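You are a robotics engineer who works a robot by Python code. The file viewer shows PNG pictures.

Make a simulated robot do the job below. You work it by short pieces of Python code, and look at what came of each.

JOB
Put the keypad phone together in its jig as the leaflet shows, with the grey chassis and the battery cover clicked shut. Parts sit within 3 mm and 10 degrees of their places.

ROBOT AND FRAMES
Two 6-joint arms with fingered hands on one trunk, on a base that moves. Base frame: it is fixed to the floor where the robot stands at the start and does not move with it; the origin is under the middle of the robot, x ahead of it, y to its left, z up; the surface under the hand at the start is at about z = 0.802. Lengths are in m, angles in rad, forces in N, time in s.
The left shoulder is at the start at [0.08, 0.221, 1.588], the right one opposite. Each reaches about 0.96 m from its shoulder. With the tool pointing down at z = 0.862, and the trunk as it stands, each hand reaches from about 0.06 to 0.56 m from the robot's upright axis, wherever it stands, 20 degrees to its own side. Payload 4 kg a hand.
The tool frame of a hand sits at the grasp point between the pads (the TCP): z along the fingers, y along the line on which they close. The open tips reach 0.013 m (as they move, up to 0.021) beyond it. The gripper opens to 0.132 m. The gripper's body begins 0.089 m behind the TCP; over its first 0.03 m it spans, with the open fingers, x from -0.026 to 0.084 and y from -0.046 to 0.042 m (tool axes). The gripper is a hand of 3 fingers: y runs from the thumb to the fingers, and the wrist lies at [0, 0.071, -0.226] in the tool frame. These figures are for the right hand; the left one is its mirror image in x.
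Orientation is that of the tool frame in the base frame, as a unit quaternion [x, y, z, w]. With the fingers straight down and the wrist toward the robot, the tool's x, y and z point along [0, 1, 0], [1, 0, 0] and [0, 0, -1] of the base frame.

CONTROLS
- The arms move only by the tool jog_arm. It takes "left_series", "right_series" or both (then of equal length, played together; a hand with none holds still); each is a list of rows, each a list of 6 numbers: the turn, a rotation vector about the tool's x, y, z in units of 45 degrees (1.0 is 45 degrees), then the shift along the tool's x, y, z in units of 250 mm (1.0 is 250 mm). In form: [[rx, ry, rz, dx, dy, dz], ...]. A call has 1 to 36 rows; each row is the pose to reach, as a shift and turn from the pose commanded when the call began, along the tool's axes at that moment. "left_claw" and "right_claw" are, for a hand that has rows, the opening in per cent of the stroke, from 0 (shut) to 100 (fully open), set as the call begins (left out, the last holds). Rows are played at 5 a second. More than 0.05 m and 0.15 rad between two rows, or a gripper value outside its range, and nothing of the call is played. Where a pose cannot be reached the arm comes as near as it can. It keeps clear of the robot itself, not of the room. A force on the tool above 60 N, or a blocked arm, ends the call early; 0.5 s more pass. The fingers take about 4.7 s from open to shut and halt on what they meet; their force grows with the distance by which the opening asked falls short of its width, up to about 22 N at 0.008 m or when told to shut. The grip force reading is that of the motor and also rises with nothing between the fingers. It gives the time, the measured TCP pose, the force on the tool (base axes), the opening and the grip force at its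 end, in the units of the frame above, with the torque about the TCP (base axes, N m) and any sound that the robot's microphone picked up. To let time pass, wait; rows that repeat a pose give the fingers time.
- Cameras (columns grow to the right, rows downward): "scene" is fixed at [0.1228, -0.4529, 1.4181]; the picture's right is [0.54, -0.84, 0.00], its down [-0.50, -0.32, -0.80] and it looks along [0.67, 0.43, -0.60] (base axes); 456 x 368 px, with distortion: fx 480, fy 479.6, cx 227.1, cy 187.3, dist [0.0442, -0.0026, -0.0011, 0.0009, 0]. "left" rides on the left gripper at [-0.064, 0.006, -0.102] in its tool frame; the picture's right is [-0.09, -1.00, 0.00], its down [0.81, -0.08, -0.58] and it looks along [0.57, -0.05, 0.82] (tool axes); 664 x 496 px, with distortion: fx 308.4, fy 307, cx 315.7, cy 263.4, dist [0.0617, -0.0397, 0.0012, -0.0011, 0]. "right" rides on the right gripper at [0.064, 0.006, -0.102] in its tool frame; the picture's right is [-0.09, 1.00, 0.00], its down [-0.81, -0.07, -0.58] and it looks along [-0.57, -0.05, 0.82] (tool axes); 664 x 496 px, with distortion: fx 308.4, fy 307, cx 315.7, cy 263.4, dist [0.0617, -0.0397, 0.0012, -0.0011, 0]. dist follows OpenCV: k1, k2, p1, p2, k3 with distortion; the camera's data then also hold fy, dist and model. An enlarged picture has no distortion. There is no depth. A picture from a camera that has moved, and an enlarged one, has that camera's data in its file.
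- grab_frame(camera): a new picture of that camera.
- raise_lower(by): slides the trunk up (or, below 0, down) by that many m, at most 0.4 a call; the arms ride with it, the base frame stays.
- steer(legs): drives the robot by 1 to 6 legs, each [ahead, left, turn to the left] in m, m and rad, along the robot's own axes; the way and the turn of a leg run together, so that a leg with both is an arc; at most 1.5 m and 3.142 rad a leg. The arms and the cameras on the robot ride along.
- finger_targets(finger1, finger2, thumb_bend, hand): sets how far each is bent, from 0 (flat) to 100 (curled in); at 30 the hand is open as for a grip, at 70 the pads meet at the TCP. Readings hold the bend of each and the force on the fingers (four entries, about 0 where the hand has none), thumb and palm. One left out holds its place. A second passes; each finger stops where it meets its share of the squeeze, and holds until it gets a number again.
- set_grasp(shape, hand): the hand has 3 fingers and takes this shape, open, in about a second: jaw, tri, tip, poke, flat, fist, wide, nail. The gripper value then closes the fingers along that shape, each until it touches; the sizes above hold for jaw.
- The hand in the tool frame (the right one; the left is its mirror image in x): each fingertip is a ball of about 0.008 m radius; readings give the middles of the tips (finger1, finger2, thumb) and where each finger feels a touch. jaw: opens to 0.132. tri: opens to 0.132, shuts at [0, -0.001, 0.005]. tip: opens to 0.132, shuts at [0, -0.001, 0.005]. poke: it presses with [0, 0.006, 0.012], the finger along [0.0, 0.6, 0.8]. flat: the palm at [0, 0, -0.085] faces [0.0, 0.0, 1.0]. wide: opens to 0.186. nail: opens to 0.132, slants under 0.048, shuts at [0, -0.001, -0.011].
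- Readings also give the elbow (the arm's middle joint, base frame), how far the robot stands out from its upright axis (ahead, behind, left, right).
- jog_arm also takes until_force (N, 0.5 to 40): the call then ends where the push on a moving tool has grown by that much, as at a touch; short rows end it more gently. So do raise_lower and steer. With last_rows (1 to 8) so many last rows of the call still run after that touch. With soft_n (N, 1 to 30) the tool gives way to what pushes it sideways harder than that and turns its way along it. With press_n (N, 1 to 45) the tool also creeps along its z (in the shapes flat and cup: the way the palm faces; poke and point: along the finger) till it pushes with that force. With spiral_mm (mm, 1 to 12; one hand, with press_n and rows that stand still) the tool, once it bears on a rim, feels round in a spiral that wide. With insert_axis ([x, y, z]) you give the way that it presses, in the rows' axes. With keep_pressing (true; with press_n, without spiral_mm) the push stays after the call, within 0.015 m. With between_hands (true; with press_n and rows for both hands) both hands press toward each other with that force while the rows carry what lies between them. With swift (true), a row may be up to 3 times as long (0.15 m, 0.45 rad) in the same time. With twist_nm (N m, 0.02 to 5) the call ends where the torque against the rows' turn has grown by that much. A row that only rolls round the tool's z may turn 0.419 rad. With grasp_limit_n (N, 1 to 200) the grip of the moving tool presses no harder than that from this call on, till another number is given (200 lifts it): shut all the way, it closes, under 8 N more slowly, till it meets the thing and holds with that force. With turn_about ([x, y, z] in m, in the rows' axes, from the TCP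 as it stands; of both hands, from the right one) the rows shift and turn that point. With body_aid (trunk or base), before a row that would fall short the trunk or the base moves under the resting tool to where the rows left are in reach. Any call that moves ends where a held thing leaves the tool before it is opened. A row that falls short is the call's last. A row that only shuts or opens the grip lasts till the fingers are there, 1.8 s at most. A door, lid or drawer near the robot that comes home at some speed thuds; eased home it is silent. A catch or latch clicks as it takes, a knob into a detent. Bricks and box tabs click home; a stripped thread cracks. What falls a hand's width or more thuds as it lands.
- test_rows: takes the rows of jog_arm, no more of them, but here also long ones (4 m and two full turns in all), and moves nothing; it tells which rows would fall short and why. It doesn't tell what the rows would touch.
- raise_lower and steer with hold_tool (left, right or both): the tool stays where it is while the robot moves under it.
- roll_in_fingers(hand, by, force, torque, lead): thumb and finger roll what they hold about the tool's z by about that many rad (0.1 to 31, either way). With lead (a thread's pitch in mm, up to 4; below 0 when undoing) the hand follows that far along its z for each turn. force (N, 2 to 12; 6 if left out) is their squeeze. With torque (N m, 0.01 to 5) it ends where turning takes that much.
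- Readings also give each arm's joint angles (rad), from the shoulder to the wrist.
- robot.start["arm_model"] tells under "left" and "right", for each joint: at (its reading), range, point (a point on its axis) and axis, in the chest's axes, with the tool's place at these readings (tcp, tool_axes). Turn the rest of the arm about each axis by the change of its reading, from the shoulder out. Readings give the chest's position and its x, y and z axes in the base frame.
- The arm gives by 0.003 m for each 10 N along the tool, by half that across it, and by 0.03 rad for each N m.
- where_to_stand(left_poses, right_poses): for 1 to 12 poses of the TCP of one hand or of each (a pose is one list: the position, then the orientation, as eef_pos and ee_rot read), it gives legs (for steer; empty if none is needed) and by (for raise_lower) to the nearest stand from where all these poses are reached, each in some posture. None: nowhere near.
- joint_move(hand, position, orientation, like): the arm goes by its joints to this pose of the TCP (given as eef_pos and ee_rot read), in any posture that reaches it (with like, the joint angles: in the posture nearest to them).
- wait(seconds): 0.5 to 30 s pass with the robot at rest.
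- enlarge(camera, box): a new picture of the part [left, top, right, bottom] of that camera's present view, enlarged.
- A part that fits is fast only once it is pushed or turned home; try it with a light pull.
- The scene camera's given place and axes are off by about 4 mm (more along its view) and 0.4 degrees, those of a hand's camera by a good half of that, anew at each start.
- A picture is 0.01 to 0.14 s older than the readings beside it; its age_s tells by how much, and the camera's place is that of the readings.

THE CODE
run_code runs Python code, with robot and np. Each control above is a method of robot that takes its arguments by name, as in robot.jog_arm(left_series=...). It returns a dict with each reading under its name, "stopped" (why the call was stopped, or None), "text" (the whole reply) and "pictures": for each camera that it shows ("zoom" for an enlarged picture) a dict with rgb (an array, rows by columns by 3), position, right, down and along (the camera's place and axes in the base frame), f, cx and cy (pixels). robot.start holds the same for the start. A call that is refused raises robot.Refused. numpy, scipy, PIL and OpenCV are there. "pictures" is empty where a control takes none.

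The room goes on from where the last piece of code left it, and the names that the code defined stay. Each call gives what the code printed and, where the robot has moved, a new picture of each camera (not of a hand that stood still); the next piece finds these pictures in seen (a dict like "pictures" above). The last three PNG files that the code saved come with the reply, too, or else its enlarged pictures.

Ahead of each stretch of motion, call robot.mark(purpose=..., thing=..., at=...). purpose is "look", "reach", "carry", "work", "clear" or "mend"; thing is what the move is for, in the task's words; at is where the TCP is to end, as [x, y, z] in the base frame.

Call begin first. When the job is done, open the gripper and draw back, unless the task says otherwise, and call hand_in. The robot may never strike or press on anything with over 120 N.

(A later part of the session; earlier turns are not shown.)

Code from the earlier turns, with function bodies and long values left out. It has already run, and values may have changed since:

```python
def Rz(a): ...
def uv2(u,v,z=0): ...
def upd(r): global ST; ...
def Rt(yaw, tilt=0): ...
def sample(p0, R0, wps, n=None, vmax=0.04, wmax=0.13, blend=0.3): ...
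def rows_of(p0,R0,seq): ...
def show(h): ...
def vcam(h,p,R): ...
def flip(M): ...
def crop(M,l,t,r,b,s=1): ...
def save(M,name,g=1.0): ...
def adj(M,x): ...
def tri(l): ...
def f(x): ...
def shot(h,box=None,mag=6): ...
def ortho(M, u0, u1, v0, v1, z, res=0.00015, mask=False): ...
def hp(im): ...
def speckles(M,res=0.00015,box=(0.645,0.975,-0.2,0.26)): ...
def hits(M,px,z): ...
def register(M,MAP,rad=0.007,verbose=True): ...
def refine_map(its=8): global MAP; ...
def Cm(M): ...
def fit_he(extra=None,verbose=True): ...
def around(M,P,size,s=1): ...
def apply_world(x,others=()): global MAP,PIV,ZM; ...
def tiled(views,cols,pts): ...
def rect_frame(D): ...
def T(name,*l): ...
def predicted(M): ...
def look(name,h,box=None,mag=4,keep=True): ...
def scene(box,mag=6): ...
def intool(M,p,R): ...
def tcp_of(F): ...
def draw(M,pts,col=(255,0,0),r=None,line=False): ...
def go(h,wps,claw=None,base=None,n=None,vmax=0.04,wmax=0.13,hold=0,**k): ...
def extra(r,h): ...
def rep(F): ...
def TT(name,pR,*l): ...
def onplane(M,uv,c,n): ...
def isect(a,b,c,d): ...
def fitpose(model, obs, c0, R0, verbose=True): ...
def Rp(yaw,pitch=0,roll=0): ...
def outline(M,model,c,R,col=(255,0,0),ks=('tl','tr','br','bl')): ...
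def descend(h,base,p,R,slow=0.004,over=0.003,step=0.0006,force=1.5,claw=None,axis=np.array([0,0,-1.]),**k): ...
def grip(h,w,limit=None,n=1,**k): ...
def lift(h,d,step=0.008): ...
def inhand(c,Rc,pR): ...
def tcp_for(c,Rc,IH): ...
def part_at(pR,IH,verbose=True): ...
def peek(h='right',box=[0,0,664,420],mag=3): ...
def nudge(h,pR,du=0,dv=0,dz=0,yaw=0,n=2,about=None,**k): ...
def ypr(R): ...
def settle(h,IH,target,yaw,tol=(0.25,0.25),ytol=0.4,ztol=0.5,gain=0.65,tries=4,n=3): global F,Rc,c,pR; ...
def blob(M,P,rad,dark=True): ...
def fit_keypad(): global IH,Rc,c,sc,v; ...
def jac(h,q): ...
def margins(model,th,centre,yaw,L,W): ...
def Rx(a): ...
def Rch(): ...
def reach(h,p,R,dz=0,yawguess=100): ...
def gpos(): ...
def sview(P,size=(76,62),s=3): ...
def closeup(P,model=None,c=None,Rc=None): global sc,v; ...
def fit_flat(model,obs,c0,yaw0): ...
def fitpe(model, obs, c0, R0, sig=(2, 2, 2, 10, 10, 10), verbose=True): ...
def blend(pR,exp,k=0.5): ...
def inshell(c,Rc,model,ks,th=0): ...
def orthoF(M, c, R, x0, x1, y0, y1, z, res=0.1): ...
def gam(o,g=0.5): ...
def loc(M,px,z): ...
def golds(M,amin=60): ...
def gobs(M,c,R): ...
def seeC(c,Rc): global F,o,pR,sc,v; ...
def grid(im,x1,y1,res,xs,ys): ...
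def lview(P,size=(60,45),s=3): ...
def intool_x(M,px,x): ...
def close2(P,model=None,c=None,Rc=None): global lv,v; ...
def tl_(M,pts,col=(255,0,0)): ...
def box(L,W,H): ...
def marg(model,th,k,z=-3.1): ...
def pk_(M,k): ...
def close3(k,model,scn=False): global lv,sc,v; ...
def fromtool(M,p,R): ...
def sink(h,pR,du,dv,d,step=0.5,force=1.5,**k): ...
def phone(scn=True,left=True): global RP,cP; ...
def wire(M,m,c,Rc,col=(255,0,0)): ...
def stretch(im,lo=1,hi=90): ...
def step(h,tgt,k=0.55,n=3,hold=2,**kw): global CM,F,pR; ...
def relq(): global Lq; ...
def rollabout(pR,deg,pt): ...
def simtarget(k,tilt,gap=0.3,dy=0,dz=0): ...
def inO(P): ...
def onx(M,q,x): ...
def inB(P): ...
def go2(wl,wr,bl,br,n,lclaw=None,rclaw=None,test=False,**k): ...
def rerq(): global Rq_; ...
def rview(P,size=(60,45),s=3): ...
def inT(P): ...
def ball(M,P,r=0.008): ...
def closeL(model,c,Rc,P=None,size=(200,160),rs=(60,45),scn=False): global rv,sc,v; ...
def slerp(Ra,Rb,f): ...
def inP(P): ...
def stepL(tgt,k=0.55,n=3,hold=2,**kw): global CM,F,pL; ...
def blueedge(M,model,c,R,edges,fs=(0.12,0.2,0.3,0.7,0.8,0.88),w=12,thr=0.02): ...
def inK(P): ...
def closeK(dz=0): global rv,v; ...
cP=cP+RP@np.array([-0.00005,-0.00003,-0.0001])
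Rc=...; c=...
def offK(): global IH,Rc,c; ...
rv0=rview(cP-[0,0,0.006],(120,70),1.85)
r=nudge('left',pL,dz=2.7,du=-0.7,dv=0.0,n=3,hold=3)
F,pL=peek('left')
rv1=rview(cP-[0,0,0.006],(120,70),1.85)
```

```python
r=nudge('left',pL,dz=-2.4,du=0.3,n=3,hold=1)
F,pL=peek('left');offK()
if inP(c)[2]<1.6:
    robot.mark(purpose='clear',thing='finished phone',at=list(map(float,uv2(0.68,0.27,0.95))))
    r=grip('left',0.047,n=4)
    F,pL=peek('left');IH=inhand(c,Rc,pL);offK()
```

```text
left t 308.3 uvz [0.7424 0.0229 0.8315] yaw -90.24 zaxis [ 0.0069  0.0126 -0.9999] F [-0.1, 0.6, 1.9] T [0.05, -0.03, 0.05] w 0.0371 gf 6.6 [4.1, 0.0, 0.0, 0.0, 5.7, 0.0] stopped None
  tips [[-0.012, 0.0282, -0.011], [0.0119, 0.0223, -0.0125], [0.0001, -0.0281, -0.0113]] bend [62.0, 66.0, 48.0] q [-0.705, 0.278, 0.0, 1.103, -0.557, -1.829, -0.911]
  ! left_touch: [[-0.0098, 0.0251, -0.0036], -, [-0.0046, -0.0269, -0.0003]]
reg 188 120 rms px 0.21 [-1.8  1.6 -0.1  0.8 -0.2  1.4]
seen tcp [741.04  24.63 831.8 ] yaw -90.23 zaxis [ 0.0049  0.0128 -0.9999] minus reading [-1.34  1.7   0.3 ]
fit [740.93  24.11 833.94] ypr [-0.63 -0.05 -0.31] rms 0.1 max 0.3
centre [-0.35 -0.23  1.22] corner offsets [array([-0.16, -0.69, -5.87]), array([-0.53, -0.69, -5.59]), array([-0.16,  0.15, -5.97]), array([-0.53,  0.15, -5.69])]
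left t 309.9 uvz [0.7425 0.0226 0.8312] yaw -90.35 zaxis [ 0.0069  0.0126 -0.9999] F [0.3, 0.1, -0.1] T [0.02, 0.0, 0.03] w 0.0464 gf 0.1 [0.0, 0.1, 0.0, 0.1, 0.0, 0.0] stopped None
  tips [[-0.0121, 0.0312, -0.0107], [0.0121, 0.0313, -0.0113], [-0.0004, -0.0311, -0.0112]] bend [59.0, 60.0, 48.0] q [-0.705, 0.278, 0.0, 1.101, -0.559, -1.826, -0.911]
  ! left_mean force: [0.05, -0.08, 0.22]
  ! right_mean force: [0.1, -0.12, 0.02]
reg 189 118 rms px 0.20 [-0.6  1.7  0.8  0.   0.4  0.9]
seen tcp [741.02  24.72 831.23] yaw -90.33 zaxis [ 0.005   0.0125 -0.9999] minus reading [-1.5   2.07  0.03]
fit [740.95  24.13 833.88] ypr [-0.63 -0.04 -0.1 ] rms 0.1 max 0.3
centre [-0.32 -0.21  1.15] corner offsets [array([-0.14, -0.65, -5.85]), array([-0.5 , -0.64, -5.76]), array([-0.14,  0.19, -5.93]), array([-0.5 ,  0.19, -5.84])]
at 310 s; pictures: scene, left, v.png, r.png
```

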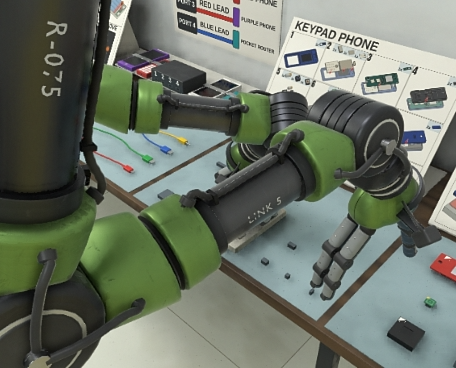

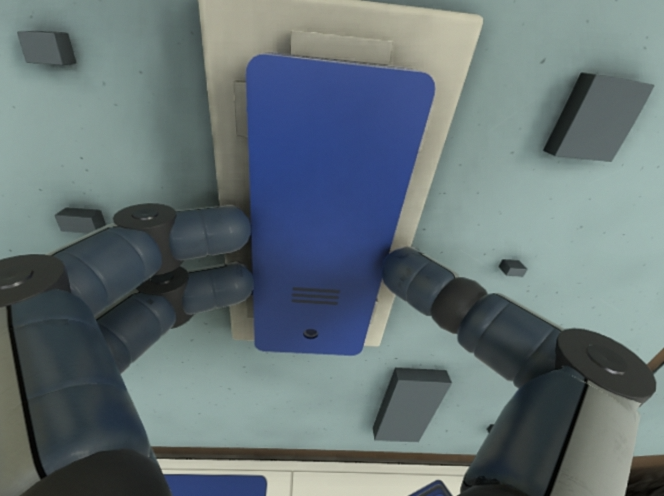

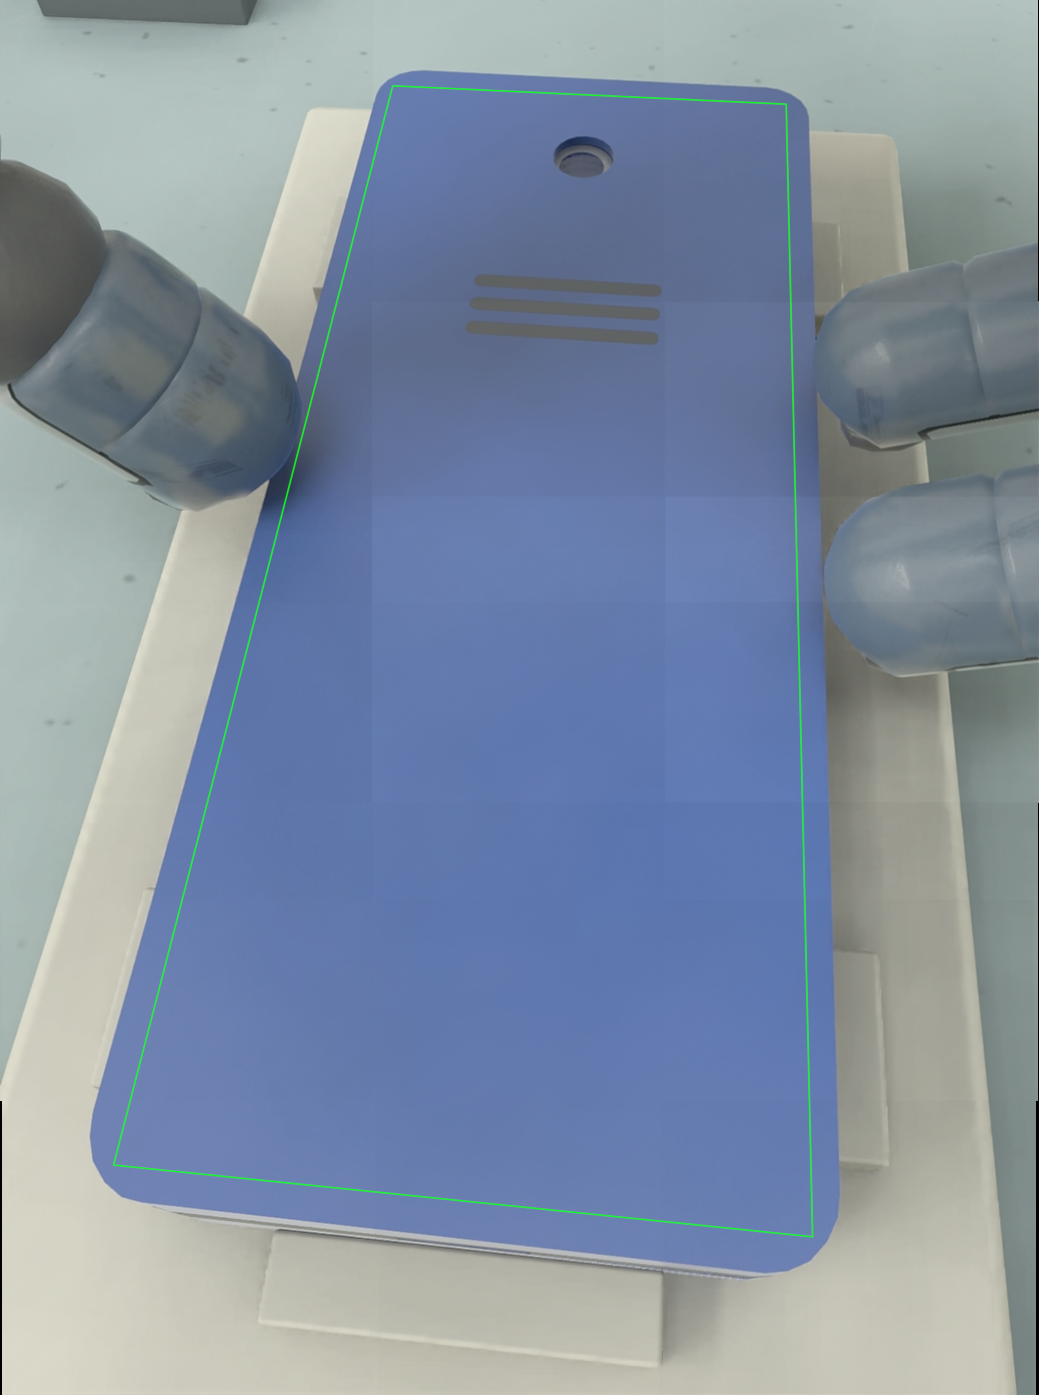

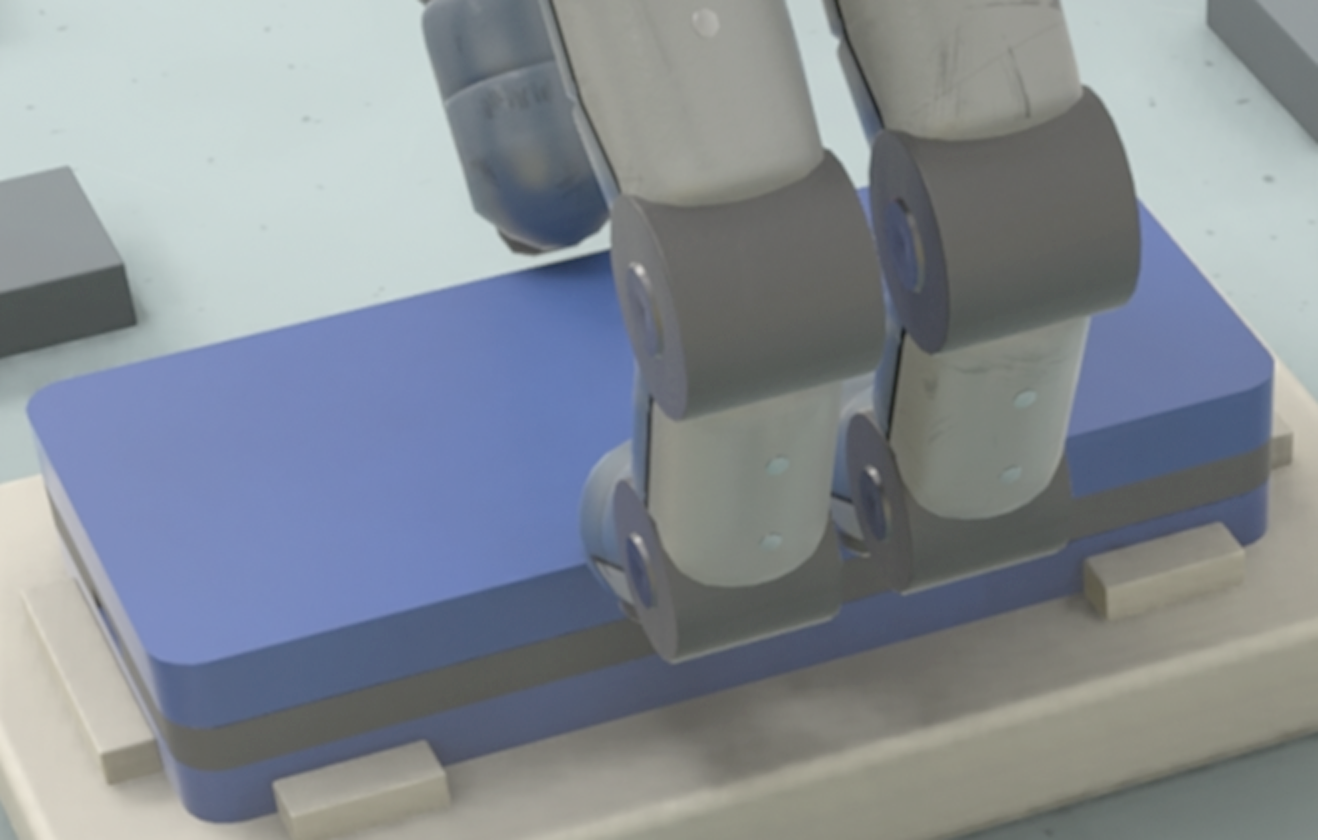

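```python
p1=pL[0]+[0,0,0.03]
parkL=(uv2(0.68,0.27,0.95),Rt(-158))
wps=[(p1+uv2(-0.004,0.02,0.05),slerp(pL[1],parkL[1],0.12),0.02),(parkL[0],parkL[1],0.025)]
rows=rows_of(*pL,sample(p1,pL[1],wps));tx=robot.test_rows(left_series=rows)['text'];print(len(rows),tx)
if 'every row' in tx:
    r=go('left',[(p1,pL[1])],base=pL,n=3)
    r=go('left',wps,base=(p1,pL[1]),claw=0.132)
    Lq=look('Lq','left',[170,330,470,496],6);rerq()
    a=lview(cP-[0,0,0.005],(140,70),1.6);b=rview(cP-[0,0,0.005],(140,70),1.6)
    save(a,'l.png',0.7);save(b,'r.png',0.7)
    z=robot.enlarge(camera='scene',box=[250,10,440,210])['pictures']['zoom'];save(z['rgb'],'z.png')
```

```text
15 every row is in reach
left fingertips at the last pose, as now bent (base frame): [[0.685, 0.149, 0.96], [0.691, 0.126, 0.96], [0.75, 0.151, 0.961]]
left t 311.0 uvz [0.7418 0.0238 0.8604] yaw -90.47 zaxis [ 0.007   0.0126 -0.9999] F [0.2, 0.0, 0.7] T [-0.01, -0.05, 0.01] w 0.0464 gf 0.2 [0.1, 0.0, 0.0, 0.1, 0.0, 0.0] stopped None
  tips [[-0.0121, 0.0312, -0.0107], [0.0121, 0.0313, -0.0113], [-0.0004, -0.0311, -0.0112]] bend [59.0, 60.0, 48.0] q [-0.705, 0.251, 0.0, 1.229, -0.574, -1.909, -0.967]
left t 314.6 uvz [0.6832 0.2693 0.9498] yaw -158.10 zaxis [ 0.  0. -1.] F [-0.1, -0.3, 0.5] T [0.01, 0.0, -0.01] w 0.1304 gf 0.0 [0.1, 0.0, 0.0, 0.0, 0.0, 0.0] stopped None
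  tips [[-0.012, 0.0726, 0.0045], [0.0125, 0.0734, 0.005], [0.0004, -0.075, 0.0044]] bend [30.0, 30.0, 29.0] q [-0.03, -0.379, 0.0, 2.145, -0.276, -1.119, -2.712]
reg 342 235 rms px 0.15 [-0.1  0.4 -0.5  0.2 -0.3  0.8]
reg 350 234 rms px 0.13 [-0.7  0.4 -0.9 -2.1 -0.9  0.2]
at 315 s; pictures: scene, left, l.png, r.png, z.png
```

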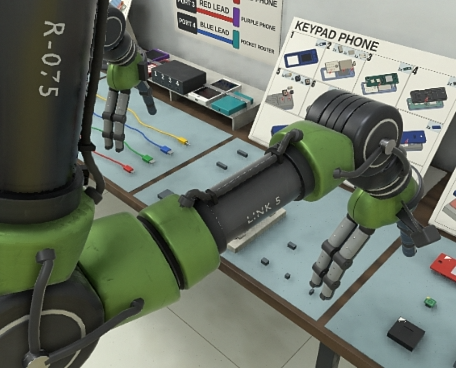

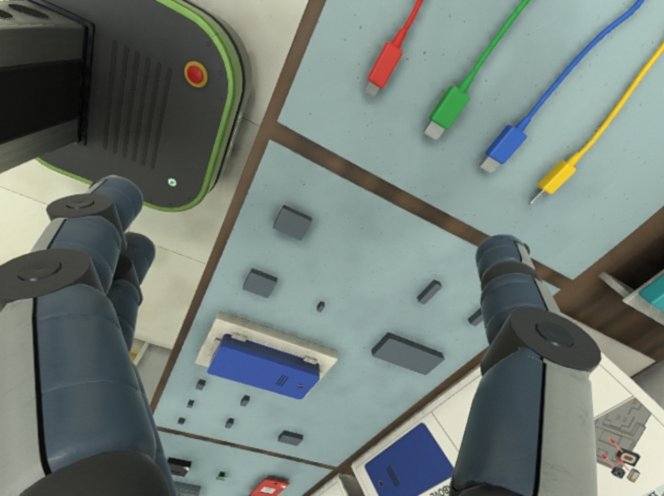

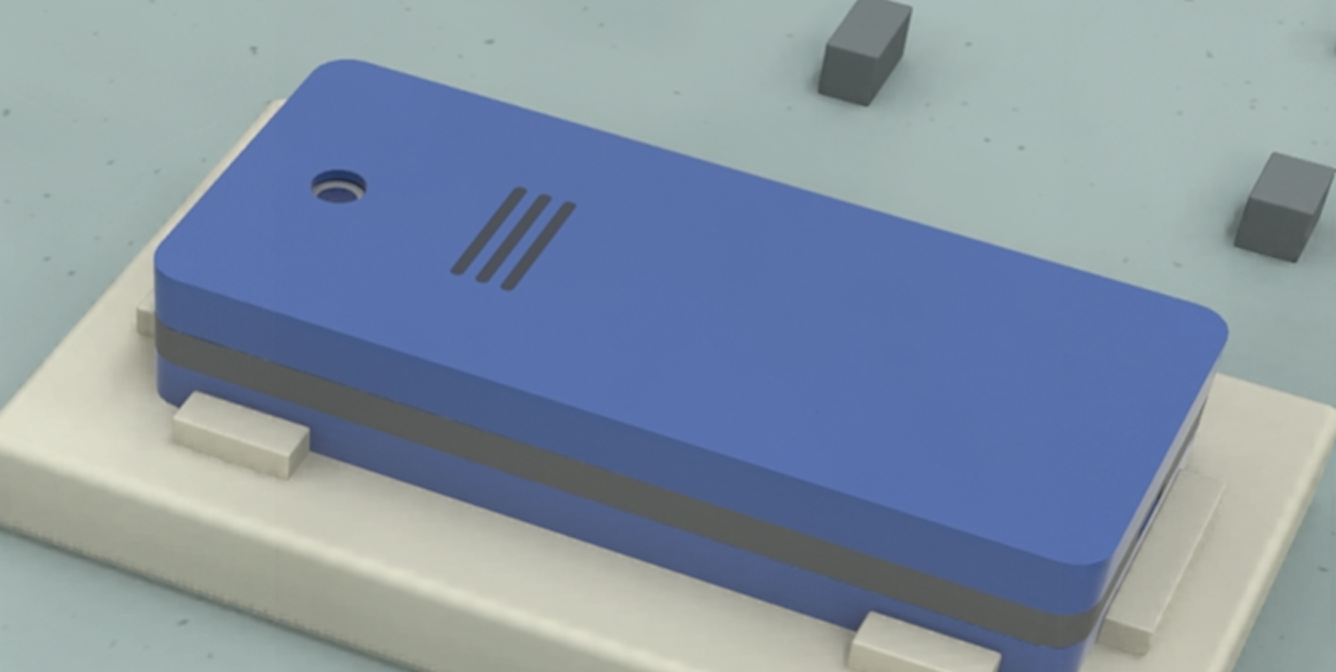

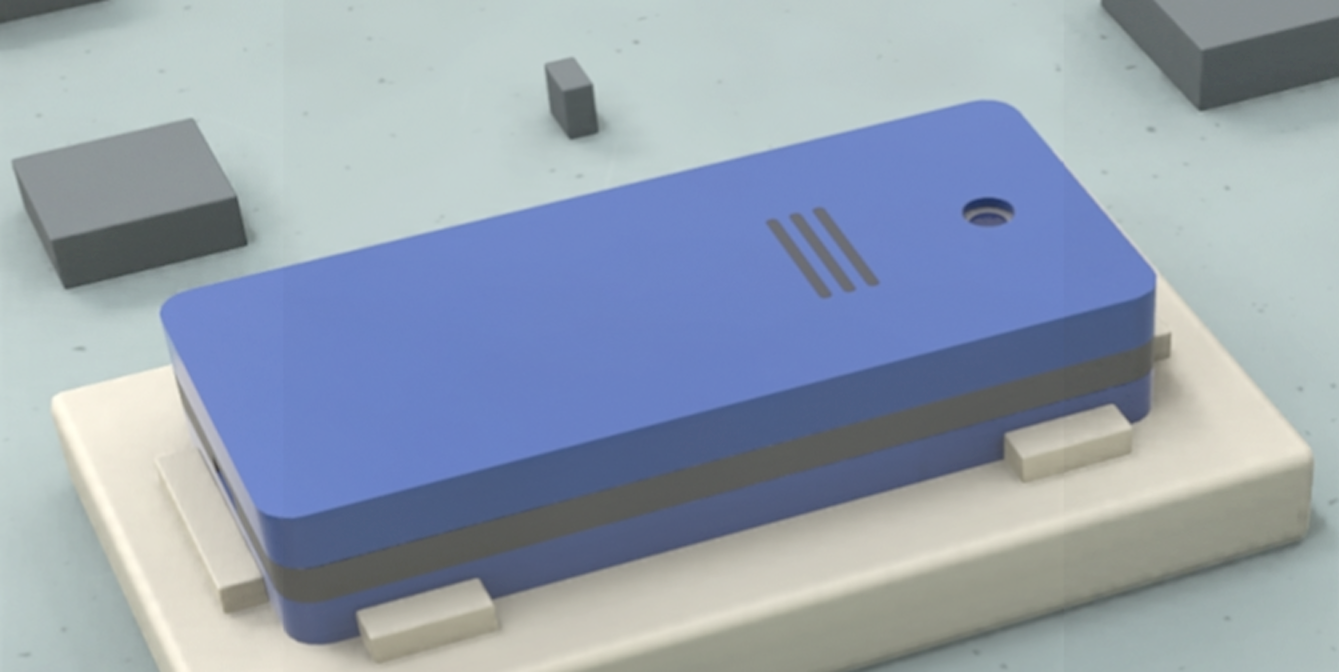

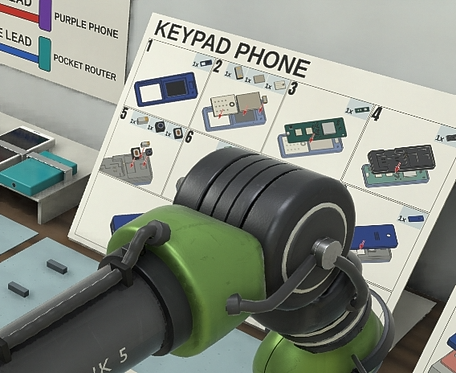

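Request:
hand_in()

```text
Handed in.
```

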